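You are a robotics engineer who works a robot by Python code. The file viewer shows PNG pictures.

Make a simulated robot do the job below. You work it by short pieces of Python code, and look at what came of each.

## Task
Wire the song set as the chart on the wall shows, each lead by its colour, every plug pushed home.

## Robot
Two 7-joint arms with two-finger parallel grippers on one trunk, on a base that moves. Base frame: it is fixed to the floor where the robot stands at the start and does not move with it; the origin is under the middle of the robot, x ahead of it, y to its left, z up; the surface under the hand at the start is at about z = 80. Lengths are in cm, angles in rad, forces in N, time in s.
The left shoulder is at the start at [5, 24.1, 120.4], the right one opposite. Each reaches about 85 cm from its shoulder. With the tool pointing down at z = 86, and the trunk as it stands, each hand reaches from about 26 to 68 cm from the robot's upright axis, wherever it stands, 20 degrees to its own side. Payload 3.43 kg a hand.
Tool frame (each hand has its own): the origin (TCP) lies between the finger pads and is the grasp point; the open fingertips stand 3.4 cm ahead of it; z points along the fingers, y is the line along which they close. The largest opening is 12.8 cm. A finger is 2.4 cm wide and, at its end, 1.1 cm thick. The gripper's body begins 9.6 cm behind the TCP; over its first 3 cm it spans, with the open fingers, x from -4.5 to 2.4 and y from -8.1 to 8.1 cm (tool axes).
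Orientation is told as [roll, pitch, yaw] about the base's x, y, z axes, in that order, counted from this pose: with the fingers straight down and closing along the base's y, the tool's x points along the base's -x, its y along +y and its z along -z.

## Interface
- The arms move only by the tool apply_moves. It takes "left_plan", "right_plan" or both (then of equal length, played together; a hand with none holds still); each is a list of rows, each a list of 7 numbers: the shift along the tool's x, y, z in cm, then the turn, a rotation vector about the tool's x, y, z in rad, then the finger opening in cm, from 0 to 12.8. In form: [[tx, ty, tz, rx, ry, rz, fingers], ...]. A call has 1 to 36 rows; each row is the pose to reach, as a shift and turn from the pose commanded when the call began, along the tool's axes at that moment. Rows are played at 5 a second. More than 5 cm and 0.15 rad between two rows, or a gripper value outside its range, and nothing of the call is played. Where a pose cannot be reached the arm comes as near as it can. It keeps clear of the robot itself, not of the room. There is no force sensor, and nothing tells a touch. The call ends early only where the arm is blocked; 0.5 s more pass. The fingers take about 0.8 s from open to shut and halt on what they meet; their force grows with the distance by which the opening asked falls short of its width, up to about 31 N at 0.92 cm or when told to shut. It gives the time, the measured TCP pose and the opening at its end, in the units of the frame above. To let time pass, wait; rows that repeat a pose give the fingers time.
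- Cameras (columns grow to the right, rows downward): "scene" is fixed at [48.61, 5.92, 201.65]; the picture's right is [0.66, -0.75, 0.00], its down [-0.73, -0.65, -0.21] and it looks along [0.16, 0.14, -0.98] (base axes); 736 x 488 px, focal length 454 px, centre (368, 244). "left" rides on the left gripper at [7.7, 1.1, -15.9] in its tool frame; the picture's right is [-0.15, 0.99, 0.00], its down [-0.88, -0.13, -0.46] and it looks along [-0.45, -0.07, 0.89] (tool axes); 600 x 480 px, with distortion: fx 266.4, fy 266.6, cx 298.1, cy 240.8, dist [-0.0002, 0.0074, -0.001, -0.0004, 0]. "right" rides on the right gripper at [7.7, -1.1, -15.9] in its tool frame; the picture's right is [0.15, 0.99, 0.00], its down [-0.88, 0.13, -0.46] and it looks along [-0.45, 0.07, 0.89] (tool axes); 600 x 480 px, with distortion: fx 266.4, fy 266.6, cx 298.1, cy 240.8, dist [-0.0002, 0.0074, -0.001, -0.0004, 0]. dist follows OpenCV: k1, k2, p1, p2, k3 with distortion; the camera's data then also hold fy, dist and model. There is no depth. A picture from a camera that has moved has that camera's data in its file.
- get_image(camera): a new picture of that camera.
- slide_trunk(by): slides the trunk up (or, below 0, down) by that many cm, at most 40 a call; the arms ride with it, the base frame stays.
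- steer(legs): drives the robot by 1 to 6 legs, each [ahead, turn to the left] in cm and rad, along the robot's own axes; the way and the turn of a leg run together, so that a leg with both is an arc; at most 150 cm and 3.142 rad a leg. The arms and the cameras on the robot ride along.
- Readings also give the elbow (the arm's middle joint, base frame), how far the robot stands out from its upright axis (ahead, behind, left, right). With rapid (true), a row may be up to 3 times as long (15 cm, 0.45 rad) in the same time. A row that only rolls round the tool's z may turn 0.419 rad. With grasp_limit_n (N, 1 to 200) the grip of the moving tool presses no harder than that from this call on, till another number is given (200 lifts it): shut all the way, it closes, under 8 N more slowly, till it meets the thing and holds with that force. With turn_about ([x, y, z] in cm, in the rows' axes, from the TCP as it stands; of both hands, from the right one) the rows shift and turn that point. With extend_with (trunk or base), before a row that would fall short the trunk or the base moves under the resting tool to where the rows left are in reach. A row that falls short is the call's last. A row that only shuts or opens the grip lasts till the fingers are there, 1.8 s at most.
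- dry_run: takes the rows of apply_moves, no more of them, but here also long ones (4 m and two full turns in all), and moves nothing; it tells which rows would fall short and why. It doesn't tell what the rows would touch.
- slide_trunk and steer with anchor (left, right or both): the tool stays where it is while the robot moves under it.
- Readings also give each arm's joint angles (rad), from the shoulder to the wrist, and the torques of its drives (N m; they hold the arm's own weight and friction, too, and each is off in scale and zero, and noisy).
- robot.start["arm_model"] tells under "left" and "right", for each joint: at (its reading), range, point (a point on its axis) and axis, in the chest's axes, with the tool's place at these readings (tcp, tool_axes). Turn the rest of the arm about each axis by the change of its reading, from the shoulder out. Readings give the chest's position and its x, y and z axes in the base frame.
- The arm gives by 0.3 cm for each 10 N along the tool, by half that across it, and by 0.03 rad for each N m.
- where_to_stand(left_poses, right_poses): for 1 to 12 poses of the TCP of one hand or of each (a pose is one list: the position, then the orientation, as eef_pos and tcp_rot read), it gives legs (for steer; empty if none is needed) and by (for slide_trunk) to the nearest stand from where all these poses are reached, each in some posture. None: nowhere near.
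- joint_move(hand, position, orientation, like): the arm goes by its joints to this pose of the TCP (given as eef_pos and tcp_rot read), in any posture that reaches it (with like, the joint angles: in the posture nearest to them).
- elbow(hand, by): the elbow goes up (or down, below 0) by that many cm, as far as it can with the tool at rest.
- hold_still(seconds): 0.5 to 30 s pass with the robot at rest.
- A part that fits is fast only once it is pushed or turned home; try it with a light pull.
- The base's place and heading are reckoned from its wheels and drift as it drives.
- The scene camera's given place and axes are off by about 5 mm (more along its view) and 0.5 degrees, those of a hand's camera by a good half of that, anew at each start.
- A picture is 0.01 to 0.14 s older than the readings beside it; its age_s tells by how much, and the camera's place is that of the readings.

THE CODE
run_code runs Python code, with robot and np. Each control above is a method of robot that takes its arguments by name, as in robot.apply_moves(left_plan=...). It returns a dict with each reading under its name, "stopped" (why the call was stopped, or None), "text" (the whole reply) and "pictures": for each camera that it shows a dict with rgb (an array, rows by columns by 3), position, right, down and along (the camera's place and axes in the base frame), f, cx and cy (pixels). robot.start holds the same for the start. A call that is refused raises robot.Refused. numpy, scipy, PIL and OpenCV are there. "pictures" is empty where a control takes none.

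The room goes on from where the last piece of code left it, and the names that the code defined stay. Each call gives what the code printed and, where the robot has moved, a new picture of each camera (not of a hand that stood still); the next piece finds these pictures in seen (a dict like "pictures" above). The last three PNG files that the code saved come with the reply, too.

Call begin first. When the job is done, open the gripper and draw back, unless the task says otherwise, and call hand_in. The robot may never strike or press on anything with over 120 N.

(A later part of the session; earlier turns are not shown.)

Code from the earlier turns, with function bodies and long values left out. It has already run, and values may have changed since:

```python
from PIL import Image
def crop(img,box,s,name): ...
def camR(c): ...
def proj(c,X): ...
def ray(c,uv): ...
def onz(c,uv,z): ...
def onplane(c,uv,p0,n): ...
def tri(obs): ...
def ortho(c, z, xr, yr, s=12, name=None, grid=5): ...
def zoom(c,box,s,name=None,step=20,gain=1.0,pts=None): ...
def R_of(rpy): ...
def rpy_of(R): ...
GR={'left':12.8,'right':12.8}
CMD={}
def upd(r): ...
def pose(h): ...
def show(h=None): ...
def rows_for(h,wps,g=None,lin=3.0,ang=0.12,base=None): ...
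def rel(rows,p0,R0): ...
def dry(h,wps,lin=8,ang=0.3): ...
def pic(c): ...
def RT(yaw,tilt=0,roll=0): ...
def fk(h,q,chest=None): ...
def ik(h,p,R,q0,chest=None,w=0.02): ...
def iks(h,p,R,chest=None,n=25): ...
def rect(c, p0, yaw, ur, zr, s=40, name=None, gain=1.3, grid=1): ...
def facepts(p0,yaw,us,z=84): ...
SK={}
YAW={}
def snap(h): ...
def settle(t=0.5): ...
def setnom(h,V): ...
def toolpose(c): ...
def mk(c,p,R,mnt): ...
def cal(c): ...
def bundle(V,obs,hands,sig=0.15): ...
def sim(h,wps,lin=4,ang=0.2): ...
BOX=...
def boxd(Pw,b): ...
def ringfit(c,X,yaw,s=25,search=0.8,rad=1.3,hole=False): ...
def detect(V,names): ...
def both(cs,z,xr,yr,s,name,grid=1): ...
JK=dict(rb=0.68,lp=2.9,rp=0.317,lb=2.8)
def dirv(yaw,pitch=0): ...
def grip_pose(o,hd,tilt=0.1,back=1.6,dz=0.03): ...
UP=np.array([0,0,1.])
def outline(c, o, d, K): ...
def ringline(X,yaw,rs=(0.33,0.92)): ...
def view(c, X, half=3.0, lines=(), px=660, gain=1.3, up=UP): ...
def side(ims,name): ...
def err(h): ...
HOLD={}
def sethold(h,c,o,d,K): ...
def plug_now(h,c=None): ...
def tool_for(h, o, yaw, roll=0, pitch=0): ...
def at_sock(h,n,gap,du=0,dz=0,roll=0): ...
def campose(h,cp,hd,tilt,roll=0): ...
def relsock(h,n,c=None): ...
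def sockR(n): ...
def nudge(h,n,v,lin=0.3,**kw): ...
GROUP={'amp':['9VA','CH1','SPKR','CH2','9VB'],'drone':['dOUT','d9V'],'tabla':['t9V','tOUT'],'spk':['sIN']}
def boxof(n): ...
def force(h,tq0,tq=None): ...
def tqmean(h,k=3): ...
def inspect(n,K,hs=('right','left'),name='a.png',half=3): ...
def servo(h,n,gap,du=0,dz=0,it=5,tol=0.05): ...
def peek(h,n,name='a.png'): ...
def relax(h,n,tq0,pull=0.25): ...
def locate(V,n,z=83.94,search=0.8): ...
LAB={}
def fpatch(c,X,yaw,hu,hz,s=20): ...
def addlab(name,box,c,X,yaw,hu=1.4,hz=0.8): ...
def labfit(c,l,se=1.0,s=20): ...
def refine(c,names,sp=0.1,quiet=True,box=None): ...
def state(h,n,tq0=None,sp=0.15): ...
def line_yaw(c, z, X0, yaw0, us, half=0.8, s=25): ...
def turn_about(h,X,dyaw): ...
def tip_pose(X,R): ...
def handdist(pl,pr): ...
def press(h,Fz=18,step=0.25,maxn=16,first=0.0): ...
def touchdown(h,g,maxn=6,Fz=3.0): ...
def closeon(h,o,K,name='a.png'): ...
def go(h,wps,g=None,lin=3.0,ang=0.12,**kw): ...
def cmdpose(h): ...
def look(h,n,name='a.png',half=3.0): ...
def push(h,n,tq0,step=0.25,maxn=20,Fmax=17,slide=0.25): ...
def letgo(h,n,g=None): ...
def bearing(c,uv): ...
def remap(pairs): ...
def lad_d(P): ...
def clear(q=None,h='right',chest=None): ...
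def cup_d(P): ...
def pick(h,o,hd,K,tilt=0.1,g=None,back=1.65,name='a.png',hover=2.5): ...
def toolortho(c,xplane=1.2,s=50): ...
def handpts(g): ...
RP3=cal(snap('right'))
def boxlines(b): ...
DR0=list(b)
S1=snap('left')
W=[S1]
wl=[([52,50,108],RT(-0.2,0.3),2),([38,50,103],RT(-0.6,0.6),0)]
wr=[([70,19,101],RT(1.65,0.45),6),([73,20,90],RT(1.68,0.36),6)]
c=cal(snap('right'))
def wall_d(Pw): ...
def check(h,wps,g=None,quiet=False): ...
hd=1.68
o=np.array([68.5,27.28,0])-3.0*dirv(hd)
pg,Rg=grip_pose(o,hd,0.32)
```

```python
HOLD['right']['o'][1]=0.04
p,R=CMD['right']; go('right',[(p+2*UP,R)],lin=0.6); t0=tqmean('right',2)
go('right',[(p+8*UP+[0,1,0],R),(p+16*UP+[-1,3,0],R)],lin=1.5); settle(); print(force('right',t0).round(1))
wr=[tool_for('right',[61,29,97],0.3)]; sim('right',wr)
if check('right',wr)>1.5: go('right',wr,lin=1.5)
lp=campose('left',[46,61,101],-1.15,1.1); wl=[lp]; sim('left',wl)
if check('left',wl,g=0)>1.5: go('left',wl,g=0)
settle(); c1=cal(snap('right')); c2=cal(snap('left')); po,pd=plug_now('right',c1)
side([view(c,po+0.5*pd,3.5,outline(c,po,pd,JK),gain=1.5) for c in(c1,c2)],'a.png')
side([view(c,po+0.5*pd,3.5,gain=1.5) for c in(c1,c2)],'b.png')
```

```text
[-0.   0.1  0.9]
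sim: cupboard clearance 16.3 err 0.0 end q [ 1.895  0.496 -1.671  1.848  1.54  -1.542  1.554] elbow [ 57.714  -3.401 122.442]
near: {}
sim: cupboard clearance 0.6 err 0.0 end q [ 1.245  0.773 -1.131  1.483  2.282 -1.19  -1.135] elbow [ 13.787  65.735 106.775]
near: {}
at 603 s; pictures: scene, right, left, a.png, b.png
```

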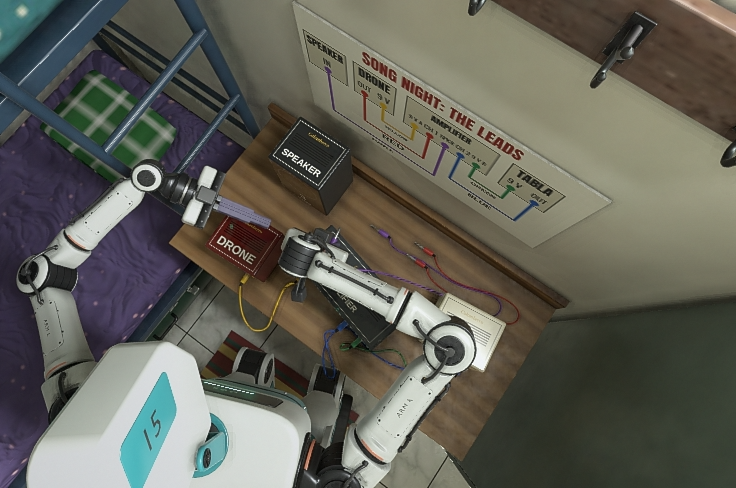

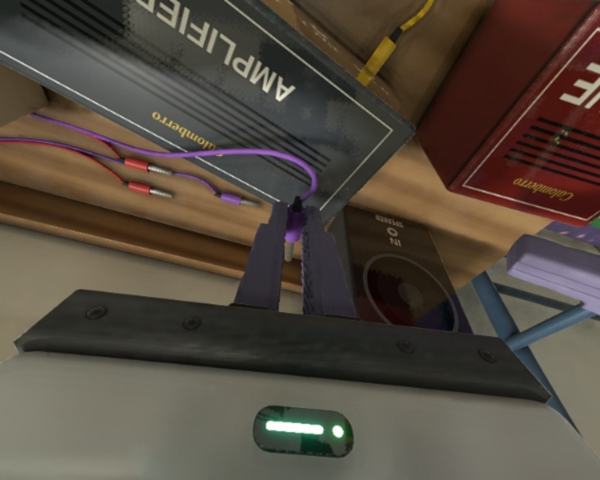

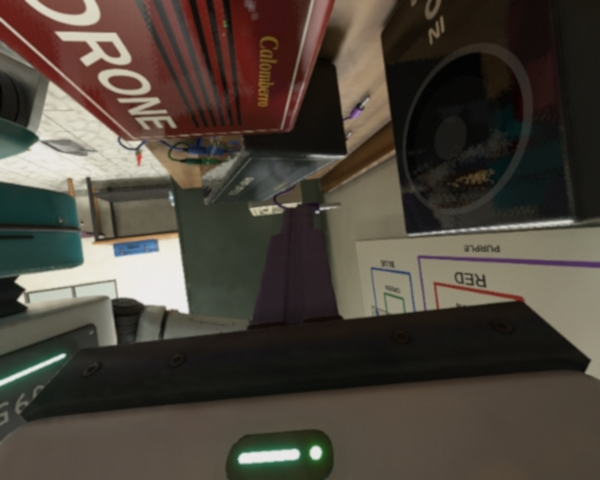

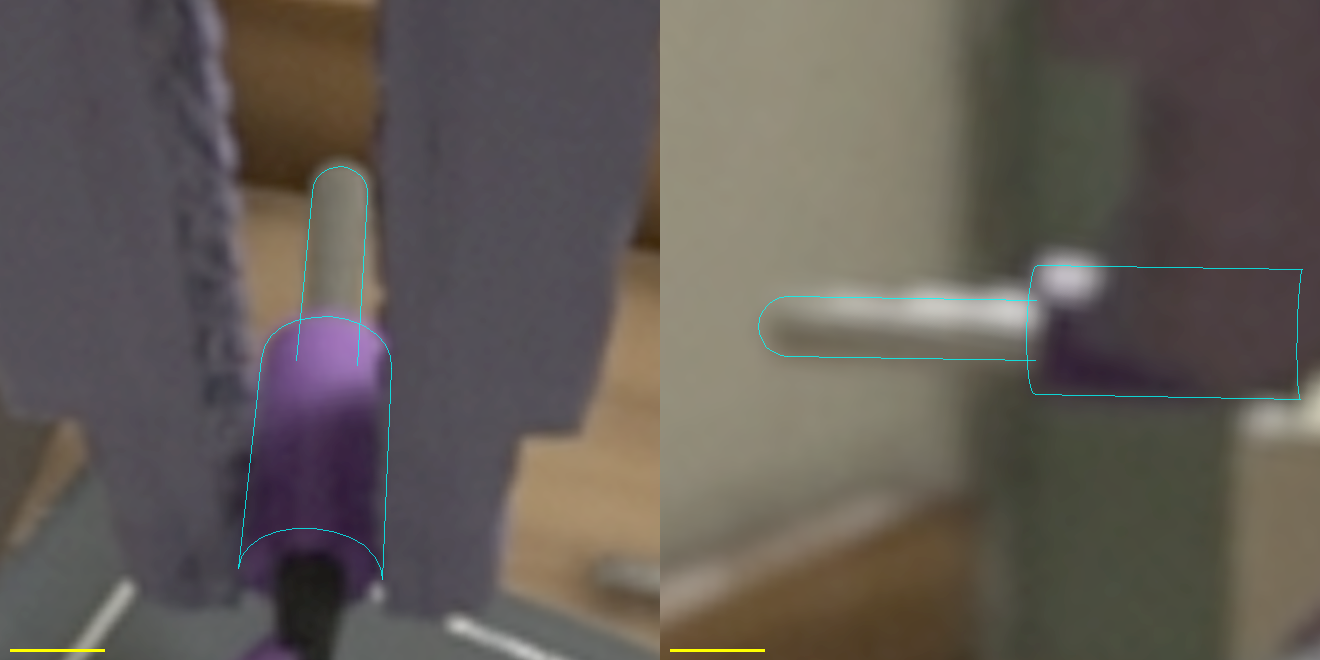

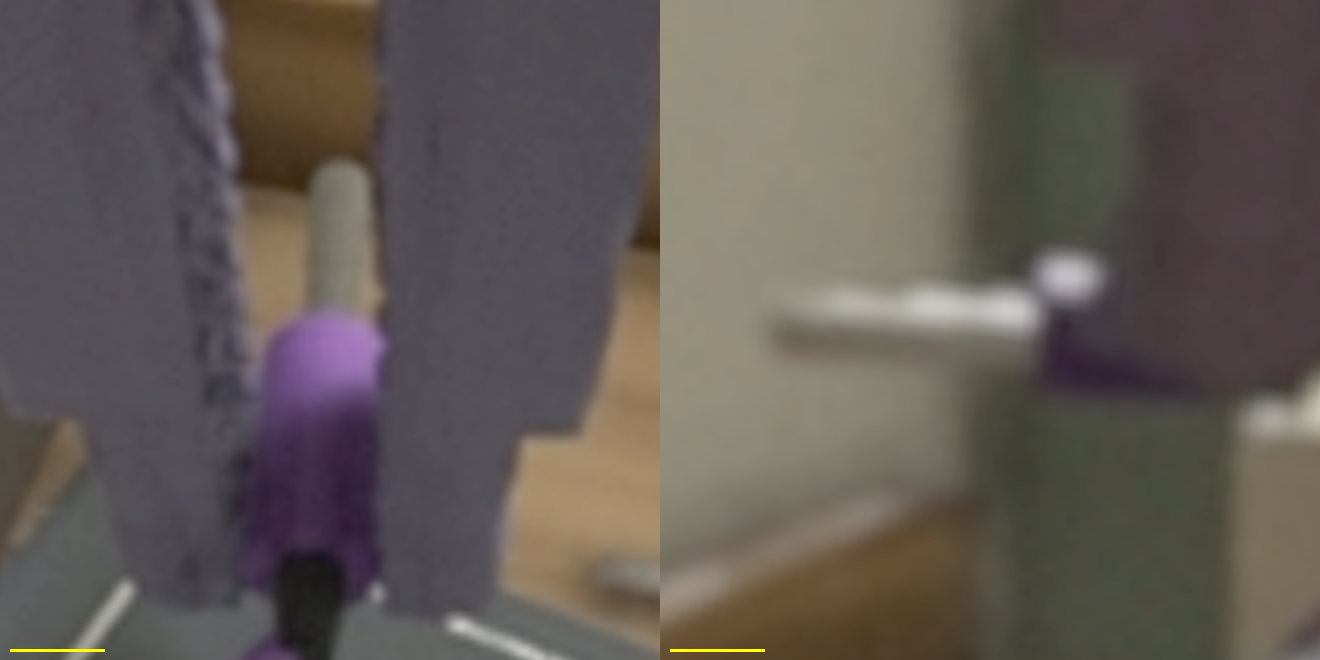

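```python
print(CMD.keys() if hasattr(CMD,'keys') else CMD, GR)
show()
```

```text
dict_keys(['left', 'right']) {'left': 0, 'right': 0}
left pos [51.61, 44.8, 100.99] rot [0.003, -1.105, -1.154] w 0.0 elb [13.32, 65.89, 107.04] q [1.253, 0.791, -1.155, 1.492, 2.309, -1.178, -1.155] tq [13.36, 2.35, 6.5, 1.92, 0.69, 0.43, 0.0]
right pos [58.48, 28.14, 99.79] rot [-0.003, -0.317, 0.304] w 1.22 elb [57.7, -3.53, 122.73] q [1.911, 0.496, -1.691, 1.845, 1.553, -1.527, 1.548] tq [12.61, 1.2, 5.43, -2.16, -0.4, -0.19, 0.07]
t 603.3 base [11.49, 13.35, 0.514] chest [11.67, 13.45, 113.62]
at 603 s; pictures: none, as the robot has not moved
```

```python
S=snap('scene'); cl=snap('left'); cr=snap('right')
Image.fromarray(S['rgb']).resize((1472,976),Image.LANCZOS).save('a.png')
Image.fromarray(cl['rgb']).resize((1200,960),Image.LANCZOS).save('b.png')
Image.fromarray(cr['rgb']).resize((1200,960),Image.LANCZOS).save('c.png')
wps=[([44,46,103],RT(-0.9,0.9)),([36,50,103],RT(-0.6,0.6))]
sim('left',wps); check('left',wps,0); dry('left',wps)
print(GROUP, LAB.keys())
```

```text
sim: cupboard clearance 1.4 err 0.0 end q [ 1.532  1.324 -1.194  2.225  1.884 -1.254 -0.188] elbow [ -2.121  67.332 113.997]
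near: {}
every row is in reach
{'amp': ['9VA', 'CH1', 'SPKR', 'CH2', '9VB'], 'drone': ['dOUT', 'd9V'], 'tabla': ['t9V', 'tOUT'], 'spk': ['sIN']} dict_keys([])
at 603 s; pictures: scene, a.png, b.png, c.png
```

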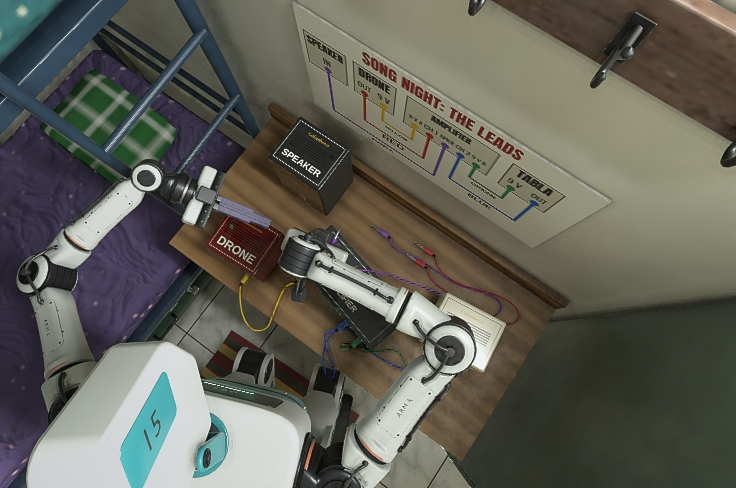

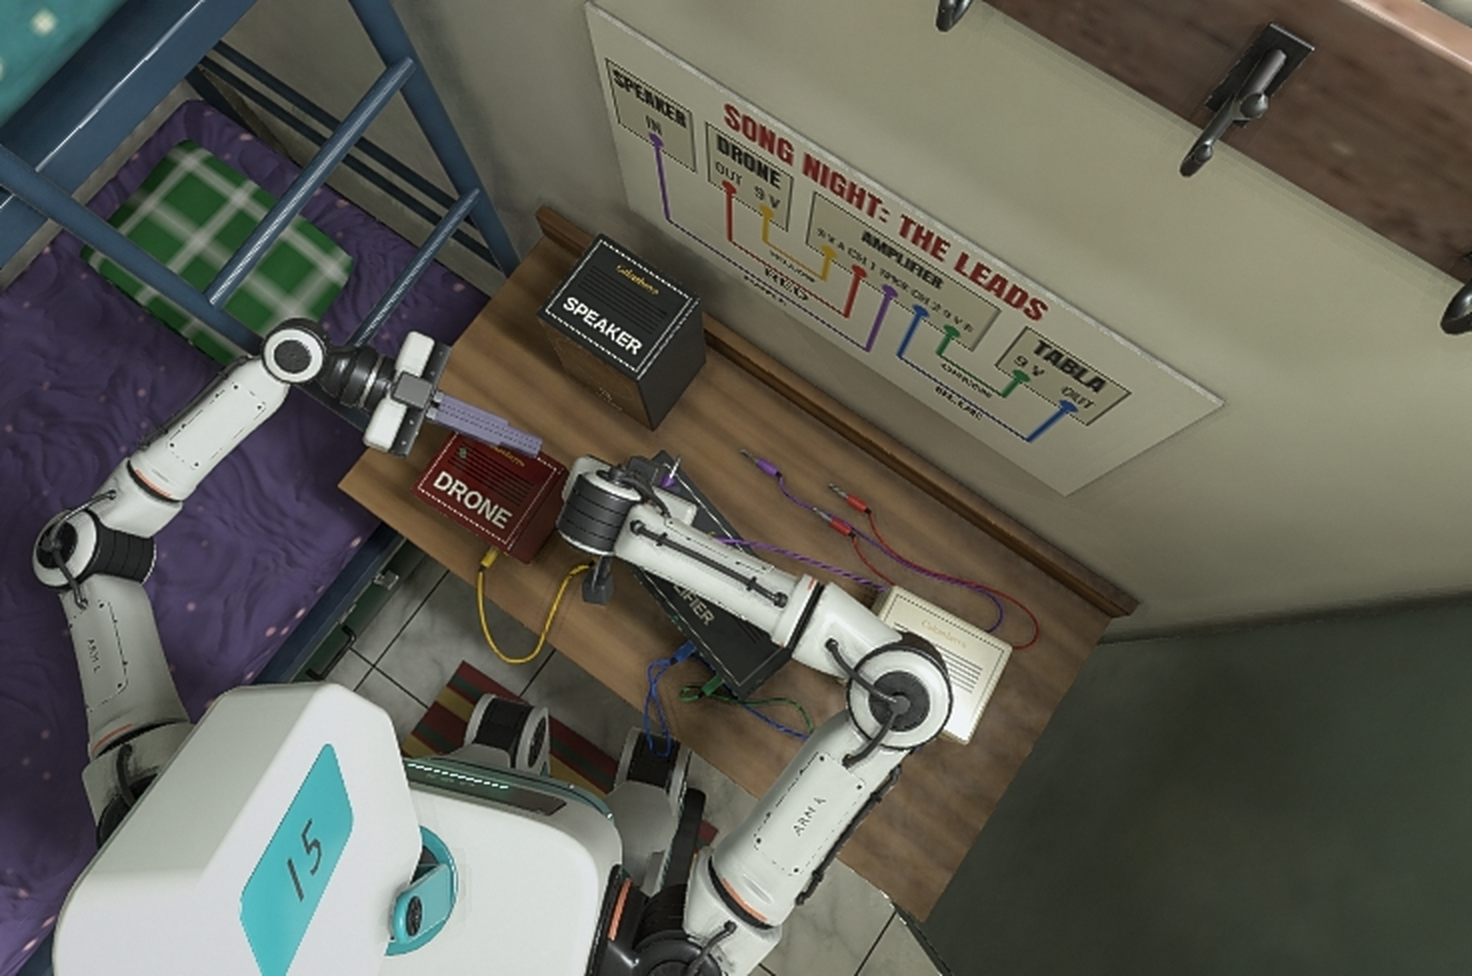

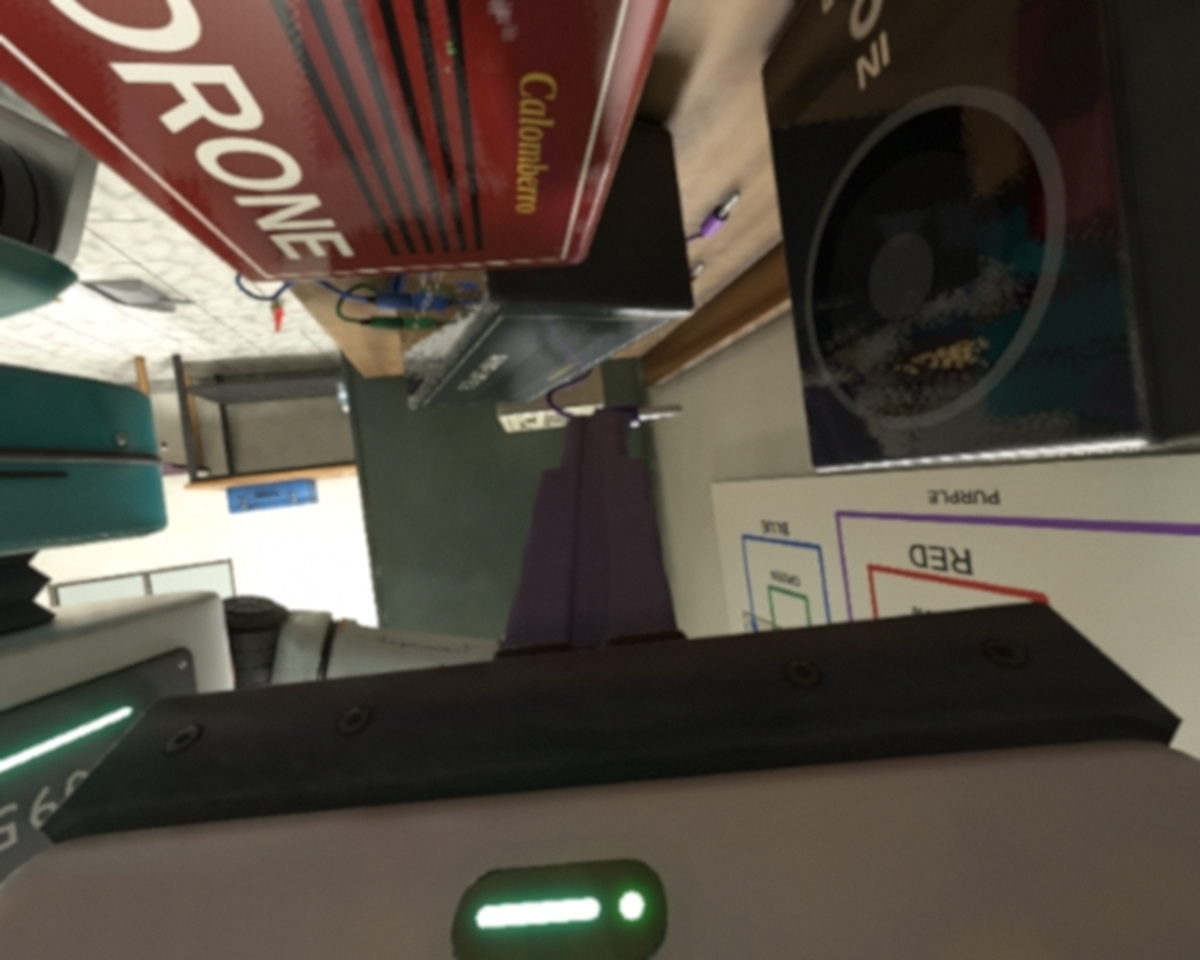

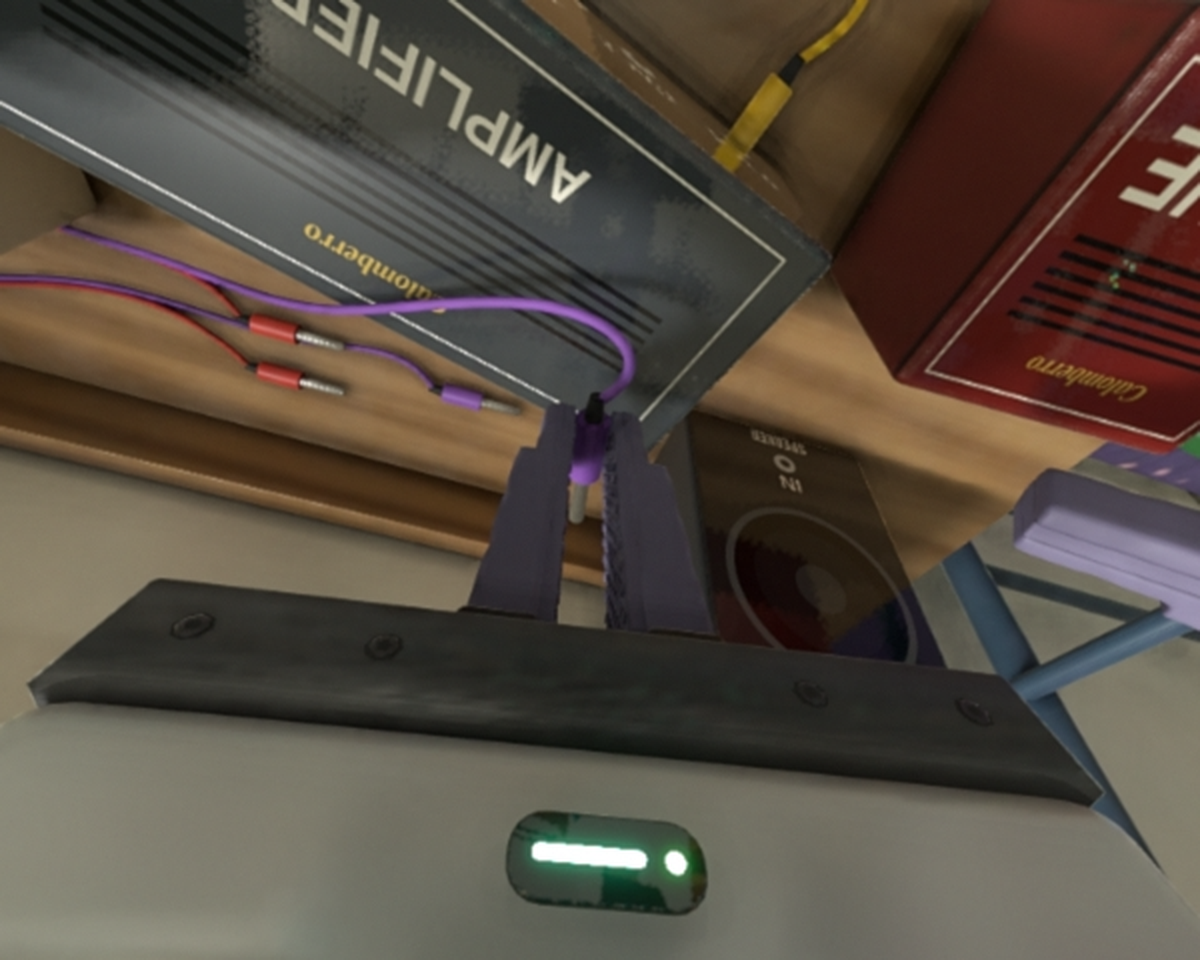

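```python
wps=[([44,45,103],RT(-0.9,0.9)),([35,50,103],RT(-0.6,0.6)),([29,53,101],RT(-0.4,0.5))]
sim('left',wps); check('left',wps,0); dry('left',wps)
go('left',wps,g=0,lin=2); show(); print(clear(h='left'))
for roll in (0,0.1,0.2):
    w=[tool_for('right',[60,44,100],0.126,roll),at_sock('right','sIN',1.5,roll=roll),at_sock('right','sIN',-3.2,roll=roll)]
    print(roll, w[1][0]); check('right',w,1.2); sim('right',w); dry('right',w)
```

```text
sim: cupboard clearance 1.7 err 0.0 end q [ 1.531  1.581 -1.189  2.384  1.864 -1.305 -0.08 ] elbow [ -9.623  64.727 114.305]
near: {}
every row is in reach
left pos [28.81, 52.87, 100.91] rot [0.002, -0.501, -0.402] w 0.0 elb [-9.91, 64.34, 114.29] q [1.489, 1.59, -1.145, 2.388, 1.868, -1.302, -0.086] tq [3.77, 1.87, 4.57, -1.62, -0.04, 0.6, -0.07]
right pos [58.49, 28.13, 99.78] rot [-0.003, -0.317, 0.304] w 1.22 elb [57.7, -3.53, 122.73] q [1.911, 0.496, -1.691, 1.845, 1.553, -1.527, 1.548] tq [12.56, 0.7, 5.36, -1.89, -0.41, -0.19, 0.04]
t 606.8 base [11.5, 13.35, 0.514] chest [11.69, 13.44, 113.62]
7.2
0 [57.969 44.711 86.873]
near: {'drone': (1.84, [58.0, 44.7, 86.9]), 'spk': (0.25, [62.6, 45.3, 86.9])}
sim: cupboard clearance 28.0 err 0.0 end q [ 1.611 -0.13  -1.834  0.893  1.45  -1.339  1.451] elbow [ 51.541  14.974 114.327]
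every row is in reach
0.1 [58.006 44.422 86.855]
near: {'amp': (2.89, [58.0, 44.4, 86.9]), 'drone': (1.61, [58.0, 44.4, 86.9]), 'spk': (0.25, [62.7, 45.0, 86.9])}
sim: cupboard clearance 27.4 err 0.0 end q [ 1.614 -0.023 -1.813  1.053  1.411 -1.256  1.538] elbow [ 53.534  12.35  114.475]
every row is in reach
0.2 [58.042 44.136 86.807]
near: {'amp': (1.89, [58.0, 44.1, 86.8]), 'drone': (1.45, [58.0, 44.1, 86.8]), 'spk': (0.25, [62.7, 44.7, 86.8]), 'table': (2.94, [62.7, 44.7, 86.8])}
sim: cupboard clearance 26.7 err 0.0 end q [ 1.606  0.072 -1.796  1.185  1.361 -1.171  1.613] elbow [ 55.08    9.839 114.271]
every row is in reach
at 607 s; pictures: scene, left
```

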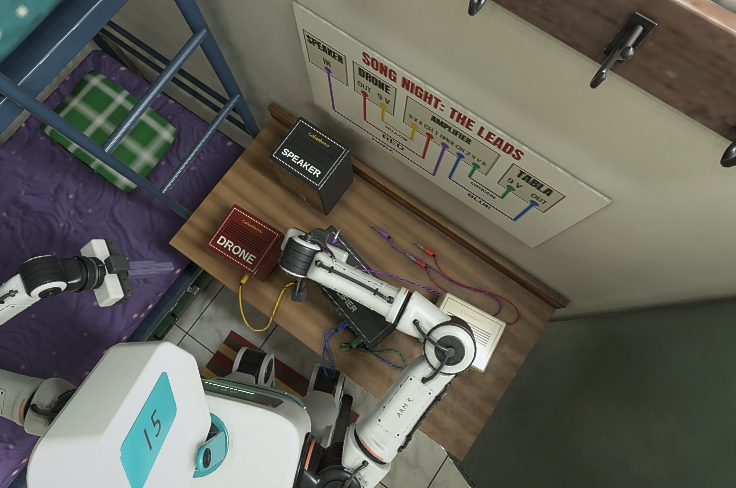

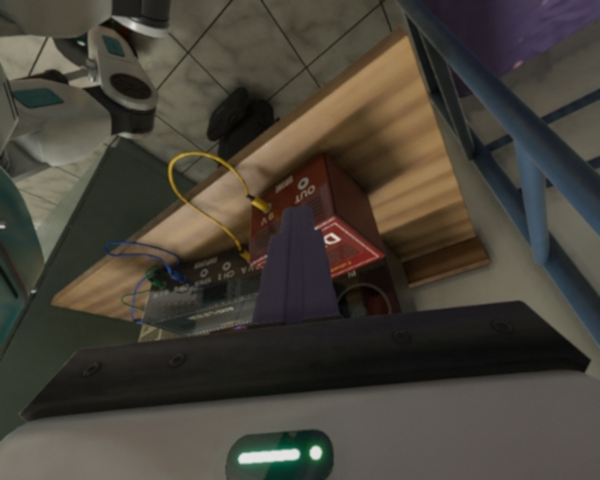

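```python
ROLL=0.1
pS,RS=at_sock('right','sIN',1.5,roll=ROLL)
w=[tool_for('right',[60.5,38,98],0.2,0.05),(pS+11*UP,RS),(pS+6*UP,RS)]
check('right',w,1.2)
go('right',w,g=0,lin=1.5); settle(); show()
c=cal(snap('right')); po,pd=plug_now('right',c)
side([view(c,po,4,outline(c,po,pd,JK),gain=1.5),view(c,SK['sIN'],4,ringline(SK['sIN'],YAW['sIN']),gain=1.5)],'a.png')
print(locate([snap('right')],'sIN'))
```

```text
near: {}
left pos [28.81, 52.88, 100.92] rot [-0.002, -0.501, -0.4] w 0.0 elb [-9.72, 64.02, 114.47] q [1.491, 1.588, -1.143, 2.384, 1.874, -1.306, -0.087] tq [4.34, 1.08, 4.89, -1.36, -0.08, 0.5, -0.03]
right pos [58.12, 44.52, 92.71] rot [0.108, -0.322, 0.092] w 1.22 elb [53.37, 11.67, 118.45] q [1.742, -0.002, -1.77, 1.244, 1.466, -1.363, 1.672] tq [14.14, 2.29, 5.0, -1.68, -0.42, -0.12, 0.05]
t 611.9 base [11.49, 13.35, 0.514] chest [11.65, 13.46, 113.43]
sIN not seen
None
at 612 s; pictures: scene, right, a.png
```

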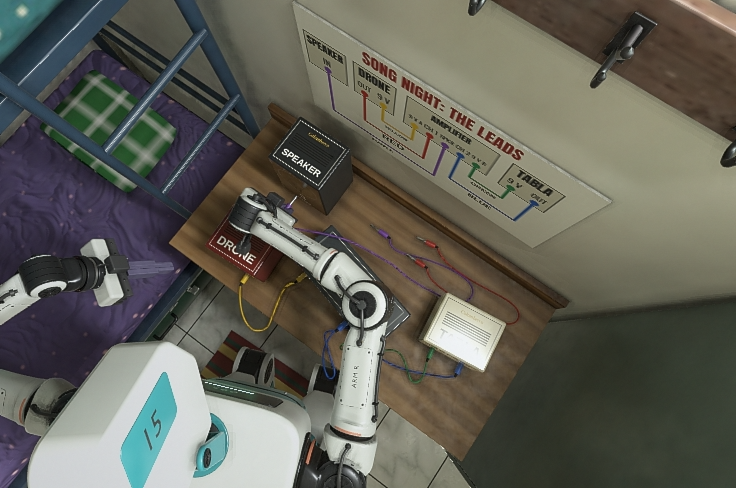

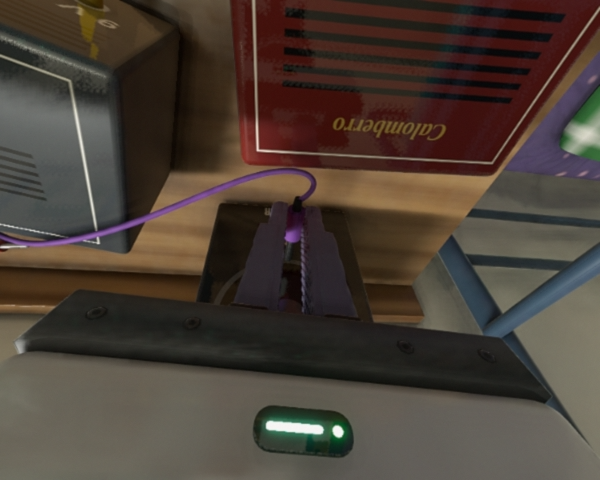

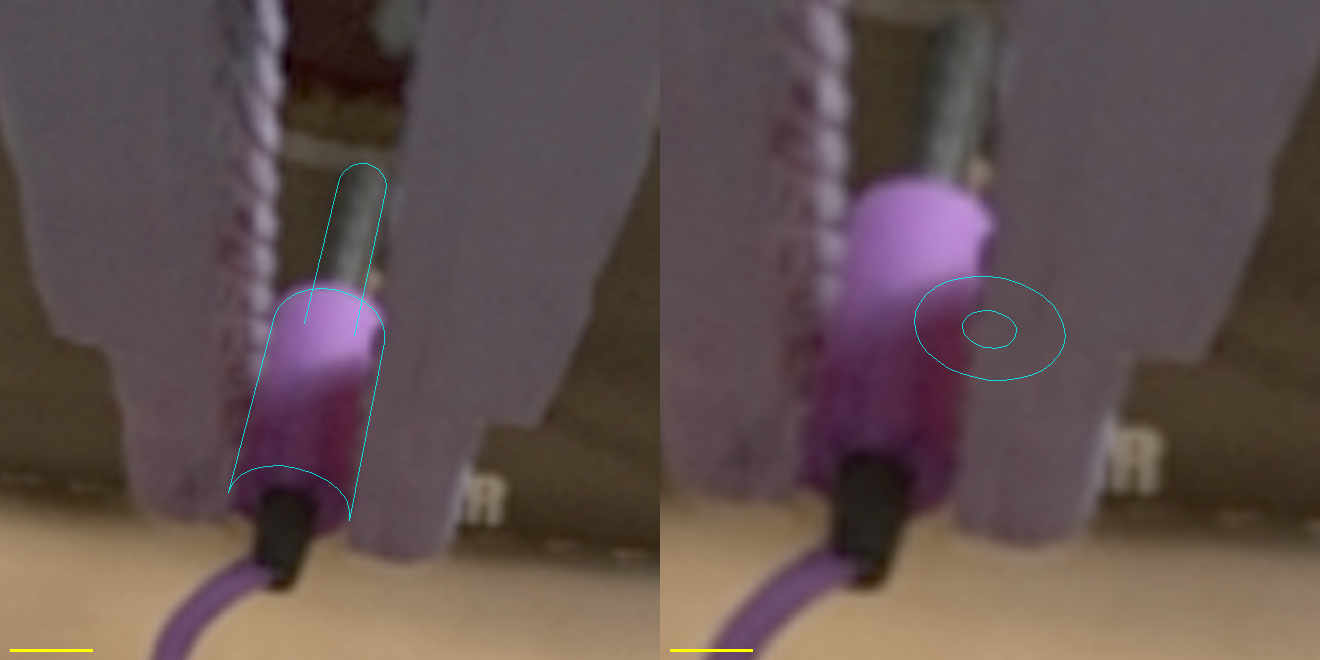

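```python
VS=[]
for du,dz in [(3.5,5),(3.5,1.5),(3.5,0)]:
    w=[at_sock('right','sIN',1.5,du,dz,roll=ROLL)]
    if check('right',w,1.2)<0.8: break
    go('right',w,g=0,lin=1.0); settle(); VS.append(snap('right'))
    print(du,dz,locate(VS[-1:],'sIN'))
c=cal(VS[-1]); po,pd=plug_now('right',c)
side([view(c,po,4,outline(c,po,pd,JK),gain=1.5),view(c,SK['sIN'],4,ringline(SK['sIN'],YAW['sIN']),gain=1.5)],'a.png')
```

```text
near: {}
sIN not seen
3.5 5 None
near: {'drone': (2.15, [57.6, 47.9, 88.4])}
sIN not seen
3.5 1.5 None
near: {'drone': (1.76, [57.6, 47.9, 86.9])}
sIN not seen
3.5 0 None
at 616 s; pictures: scene, right, a.png
```

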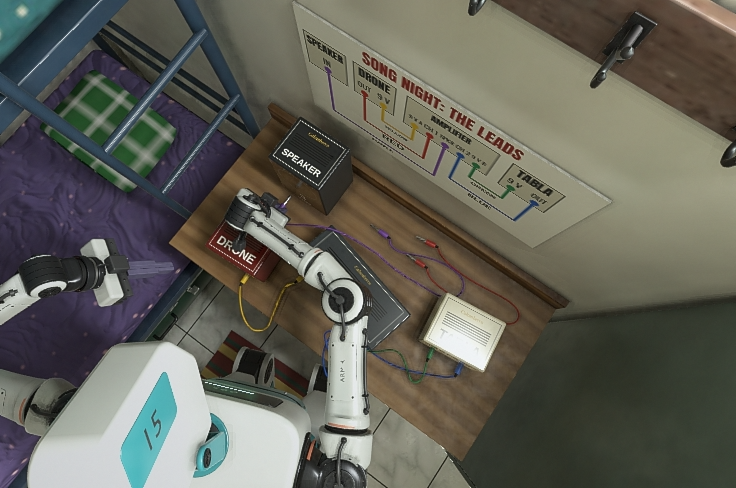

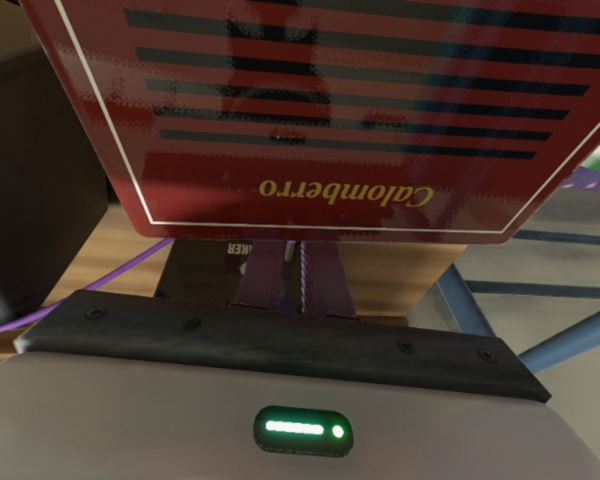

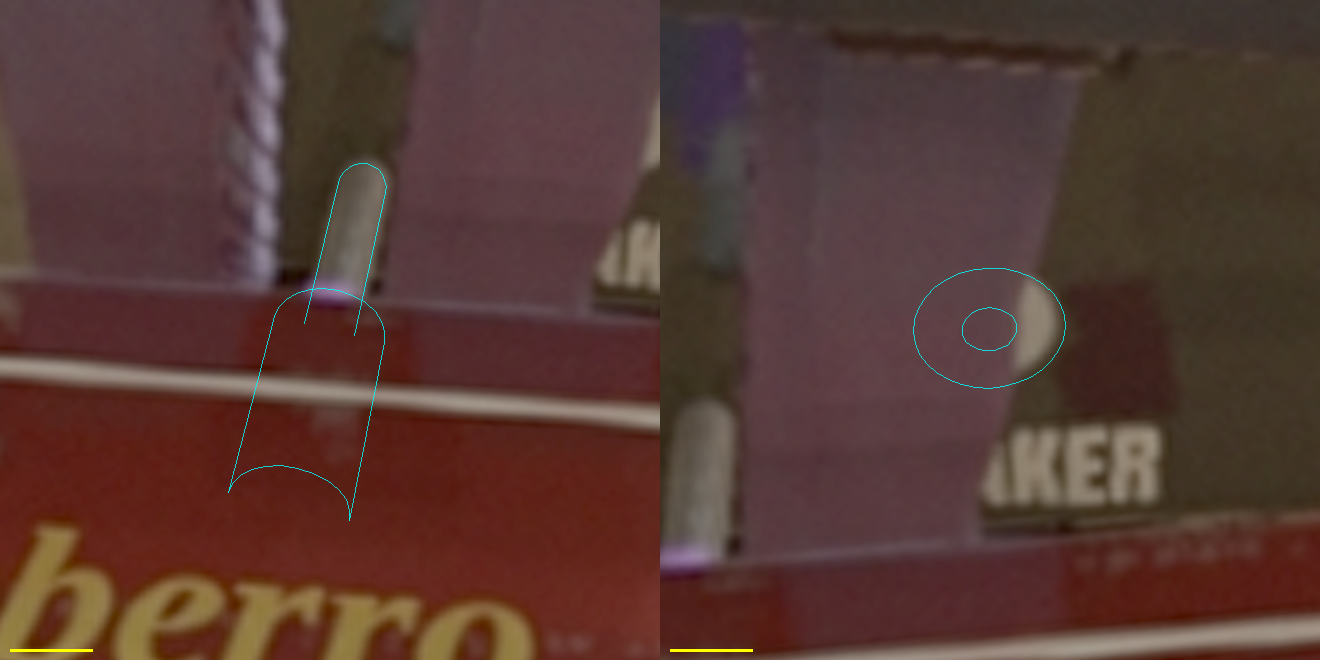

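```python
VS=[]
for du,dz in [(5.3,0),(5.3,3)]:
    w=[at_sock('right','sIN',1.5,du,dz,roll=ROLL)]
    if check('right',w,1.2)<0.8: break
    go('right',w,g=0,lin=1.0); settle(); VS.append(snap('right'))
    print(du,dz,locate(VS[-1:],'sIN'), ringfit(cal(VS[-1]),SK['sIN'],YAW['sIN']))
for du,dz in [(0,2.5),(0,0)]:
    w=[at_sock('right','sIN',1.5,du,dz,roll=ROLL)]
    if check('right',w,1.2)<0.8: break
    go('right',w,g=0,lin=1.0); settle(); VS.append(snap('right'))
side([view(cal(c),SK['sIN'],3.5,ringline(SK['sIN'],YAW['sIN']),gain=1.8) for c in VS[:2]],'a.png')
ims=[]
for c in VS[2:]:
    c=cal(c); po,pd=plug_now('right',c); ims.append(view(c,SK['sIN'],3.5,ringline(SK['sIN'],YAW['sIN'])+outline(c,po,pd,JK),gain=1.8))
side(ims,'b.png'); state('right','sIN')
```

```text
near: {'drone': (1.8, [57.5, 48.8, 86.9])}
sIN old [65.06 45.65 83.95] on z: [65.149 45.68  83.94 ] sd [0. 0. 0.] 1 tri None
5.3 0 [65.149 45.68  83.94 ] {'uv': array([229.377, 267.516]), 'X': array([65.056, 45.681, 84.011]), 'q': np.float64(0.036597710460756744), 'm': np.float32(0.92457896), 'ro': np.float64(0.8463862104590083), 'ri': np.float64(0.37407001665331535)}
near: {'drone': (2.24, [57.3, 49.7, 88.4])}
sIN old [65.06 45.65 83.95] on z: [64.979 45.718 83.94 ] sd [0. 0. 0.] 1 tri None
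5.3 3 [64.979 45.718 83.94 ] {'uv': array([231.888, 243.627]), 'X': array([65.051, 45.717, 83.874]), 'q': np.float64(0.047706990176072064), 'm': np.float32(0.9399974), 'ro': np.float64(0.8534312434374837), 'ri': np.float64(0.3779543811537361)}
near: {'drone': (2.49, [58.0, 44.4, 89.4])}
near: {'amp': (2.89, [58.0, 44.4, 86.9]), 'drone': (1.61, [58.0, 44.4, 86.9])}
cmd [-1.5  0.   0. ] read [-1.53 -0.3  -0.1 ] vis(0) [-1.53 -0.3  -0.1 ] ang [-0.001 -0.002] w 1.22
at 623 s; pictures: scene, right, a.png, b.png
```

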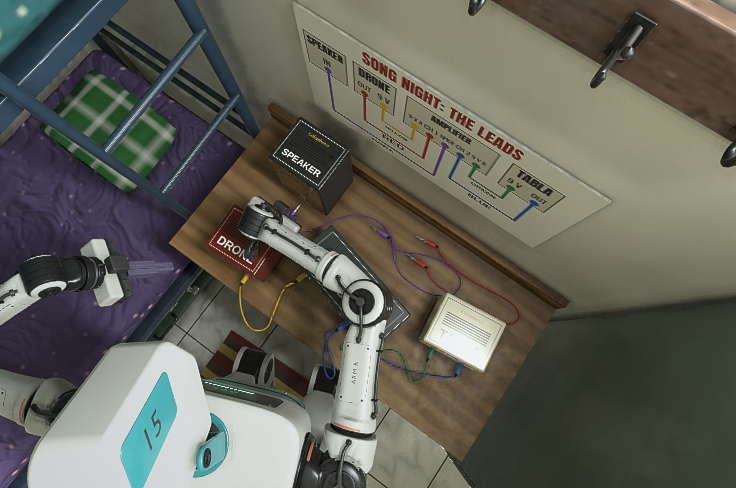

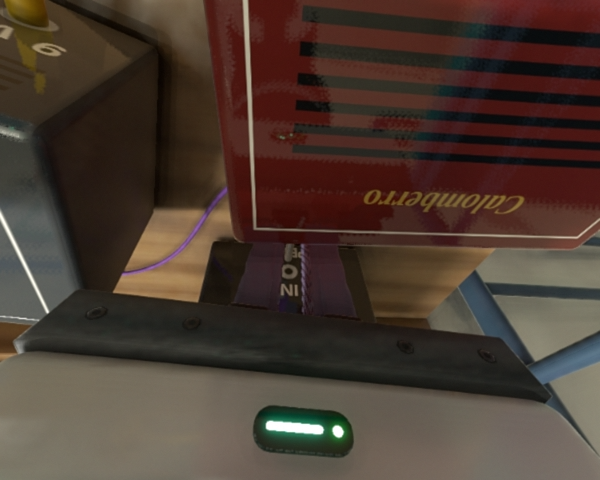

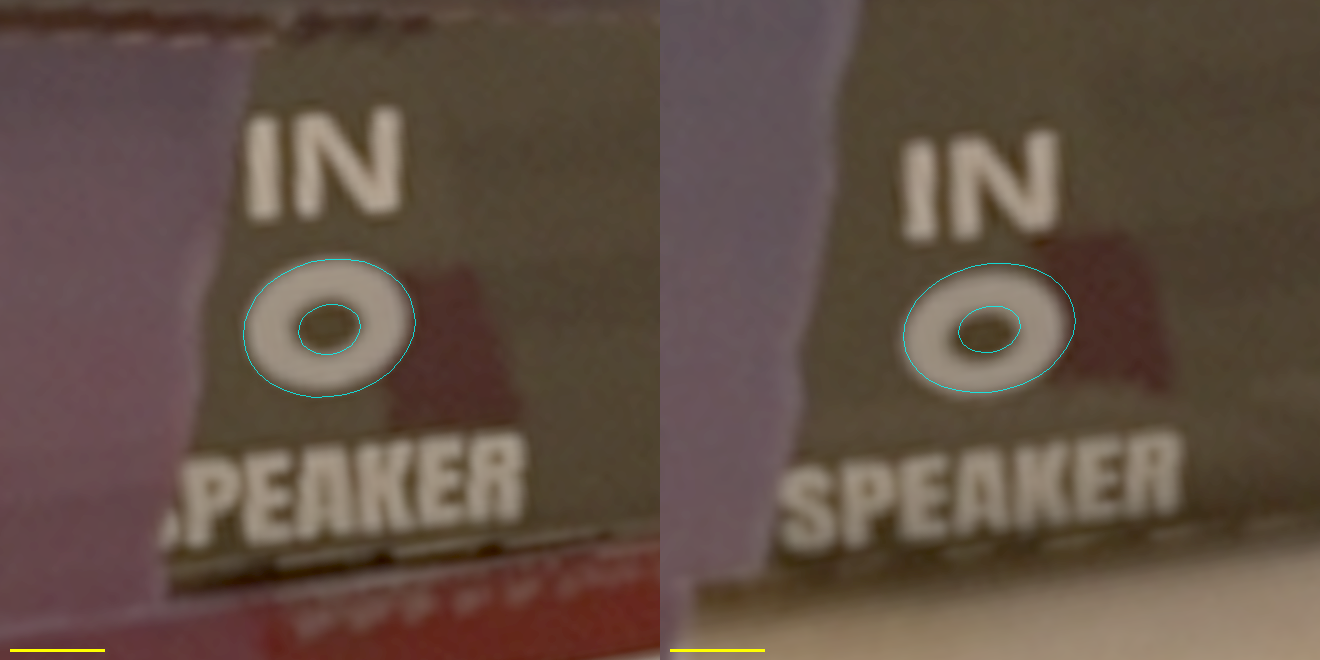

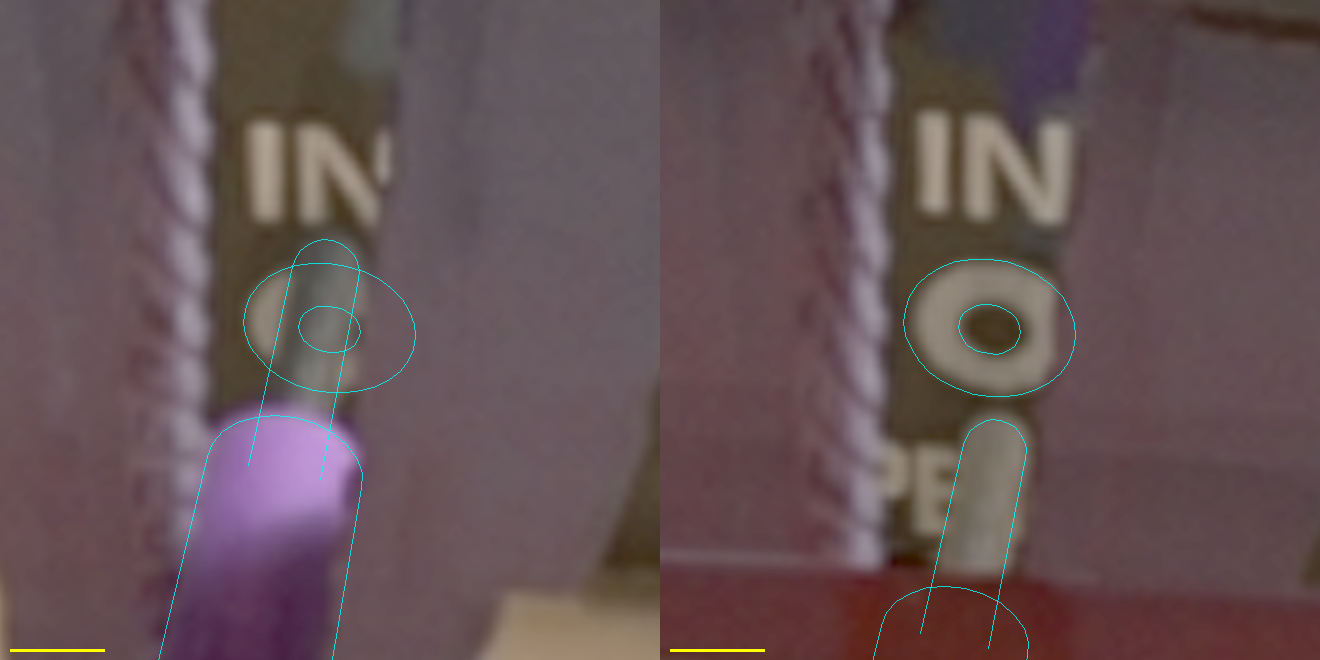

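```python
SK['sIN']=np.array([65.06,45.68,83.95])
c0=refine(cal(VS[0]),['sIN'],0.2)[0]
yw=YAW['sIN']; tL=np.array([-np.sin(yw),np.cos(yw),0])
addlab('IN','spk',c0,SK['sIN']+2.0*UP+0.3*tL,yw,hu=0.7,hz=0.85)
HOLD['right']['o']=HOLD['right']['o']+CMD['right'][1].T@(0.03*UP)
print(servo('right','sIN',0.3)); peek('right','sIN')
```

```text
cmd [-1.5  -0.03  0.03] read [-1.54 -0.33 -0.07] vis(1) [-1.56 -0.23 -0.07] ang [-0.001 -0.002] w 1.22
cmd [-0.25  0.13  0.08] read [-0.23  0.12 -0.06] vis(1) [-0.28  0.07 -0.07] ang [-0.    -0.002] w 1.22
cmd [-0.27  0.08  0.13] read [-0.22 -0.06  0.  ] vis(1) [-0.25 -0.01 -0.  ] ang [-0.002 -0.003] w 1.22
True
at 625 s; pictures: scene, right, a.png
```

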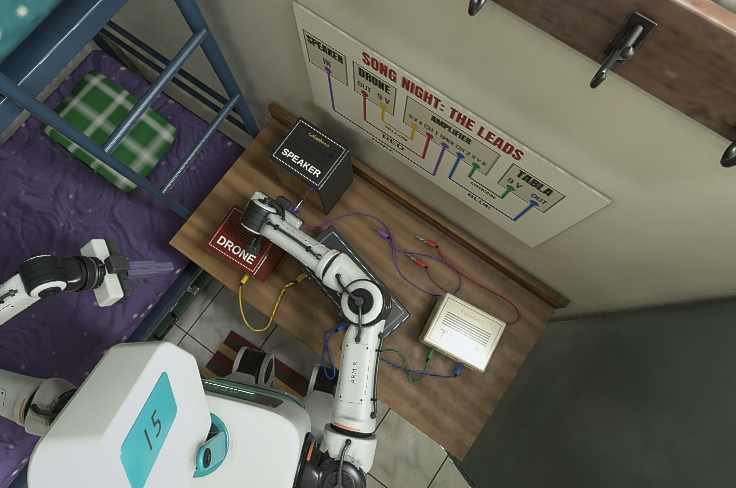

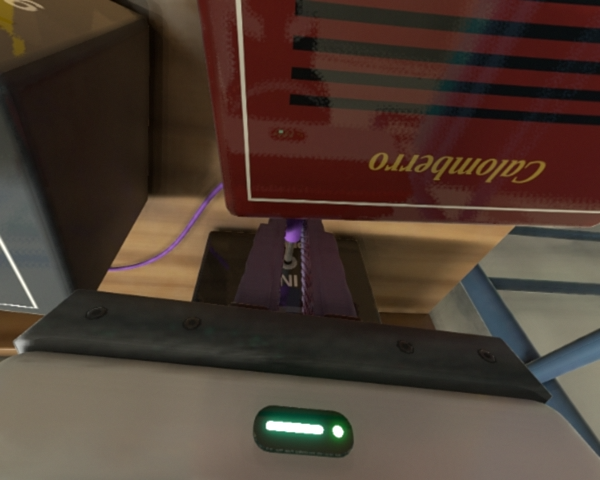

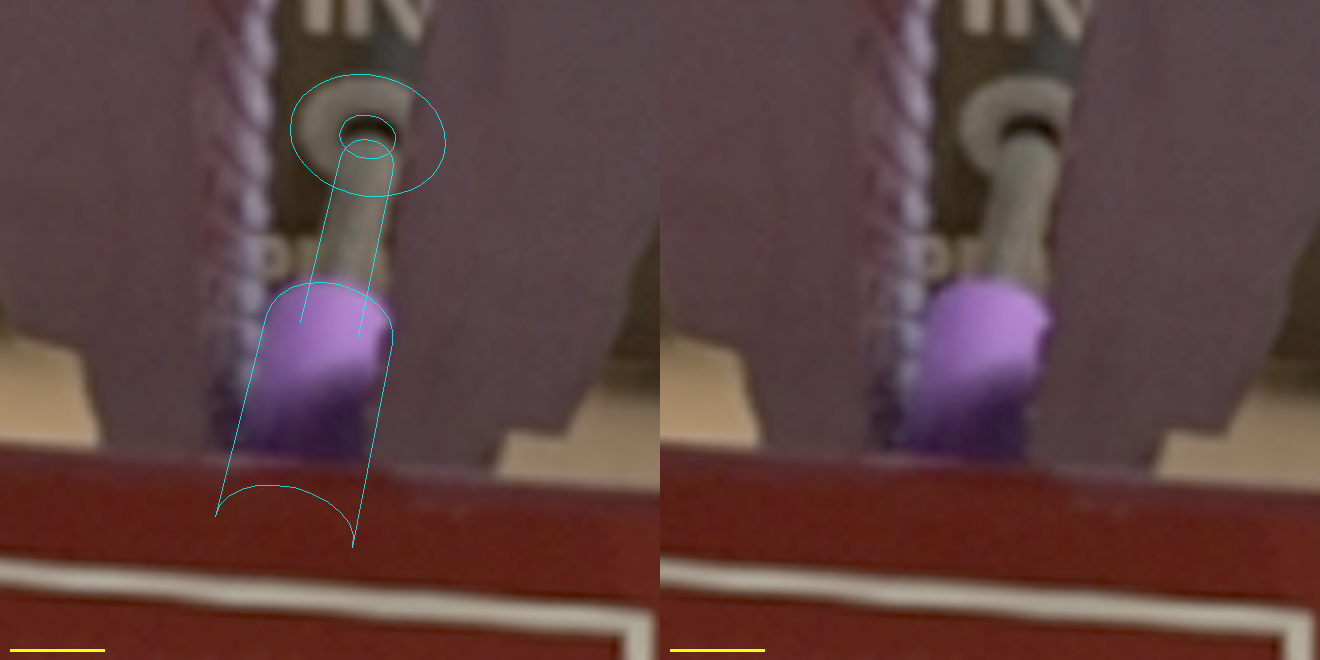

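```python
tq0=tqmean('right')
print(push('right','sIN',tq0,step=0.3,maxn=14,Fmax=16)); peek('right','sIN')
```

```text
cmd [0.03 0.08 0.13] read [ 0.08 -0.01 -0.02] vis(1) [ 0.06  0.02 -0.02] ang [-0.002 -0.003] w 1.22 F [ 0.2 -0.2 -0.3]
cmd [0.33 0.08 0.13] read [ 0.32 -0.04 -0.  ] vis(1) [ 0.27 -0.01 -0.01] ang [-0.    -0.002] w 1.22 F [ 0.4 -0.4  0.4]
cmd [0.63 0.08 0.13] read [ 0.66  0.04 -0.01] vis(1) [ 0.66  0.03 -0.01] ang [-0.003 -0.001] w 1.22 F [-0.4  0.5 -0.1]
cmd [0.93 0.08 0.13] read [0.96 0.01 0.02] vis(1) [0.92 0.03 0.01] ang [-0.001 -0.002] w 1.22 F [ 0.6 -0.2 -0.1]
cmd [1.23 0.08 0.13] read [ 1.1  -0.01 -0.05] vis(1) [ 1.14  0.05 -0.04] ang [ 0.001 -0.006] w 1.22 F [ 2.9 -0.2  0.2]
cmd [1.53 0.08 0.13] read [ 1.35  0.02 -0.04] vis(1) [ 1.39  0.06 -0.03] ang [-0.    -0.007] w 1.22 F [ 3.2  0.3 -1.1]
cmd [1.83 0.08 0.13] read [1.69 0.1  0.03] vis(0) [1.69 0.1  0.03] ang [-0.    -0.006] w 1.22 F [2.6 0.1 0.4]
cmd [2.13 0.08 0.13] read [1.75 0.02 0.06] vis(0) [1.75 0.02 0.06] ang [-0.   -0.01] w 1.22 F [ 5.1  1.1 -0.1]
cmd [2.43 0.08 0.13] read [ 1.93  0.02 -0.03] vis(0) [ 1.93  0.02 -0.03] ang [-0.002 -0.014] w 1.22 F [ 8.7  2.4 -1.1]
cmd [2.73 0.08 0.13] read [ 1.93 -0.06  0.03] vis(0) [ 1.93 -0.06  0.03] ang [-0.    -0.017] w 1.22 F [11.   2.9 -1.4]
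cmd [3.03 0.08 0.13] read [ 2.5  -0.05  0.07] vis(0) [ 2.5  -0.05  0.07] ang [-0.002 -0.015] w 1.22 F [ 9.   2.1 -0.3]
cmd [3.33 0.08 0.13] read [ 2.8  -0.05  0.03] vis(0) [ 2.8  -0.05  0.03] ang [-0.003 -0.014] w 1.22 F [ 9.1  2.1 -0.5]
cmd [3.63 0.08 0.13] read [ 3.01  0.04 -0.07] vis(0) [ 3.01  0.04 -0.07] ang [-0.001 -0.016] w 1.22 F [ 9.8  2.3 -0.2]
cmd [3.93 0.08 0.13] read [ 3.    0.03 -0.04] vis(0) [ 3.    0.03 -0.04] ang [ 0.001 -0.021] w 1.22 F [14.   3.5 -1.4]
None
at 643 s; pictures: scene, right, a.png
```

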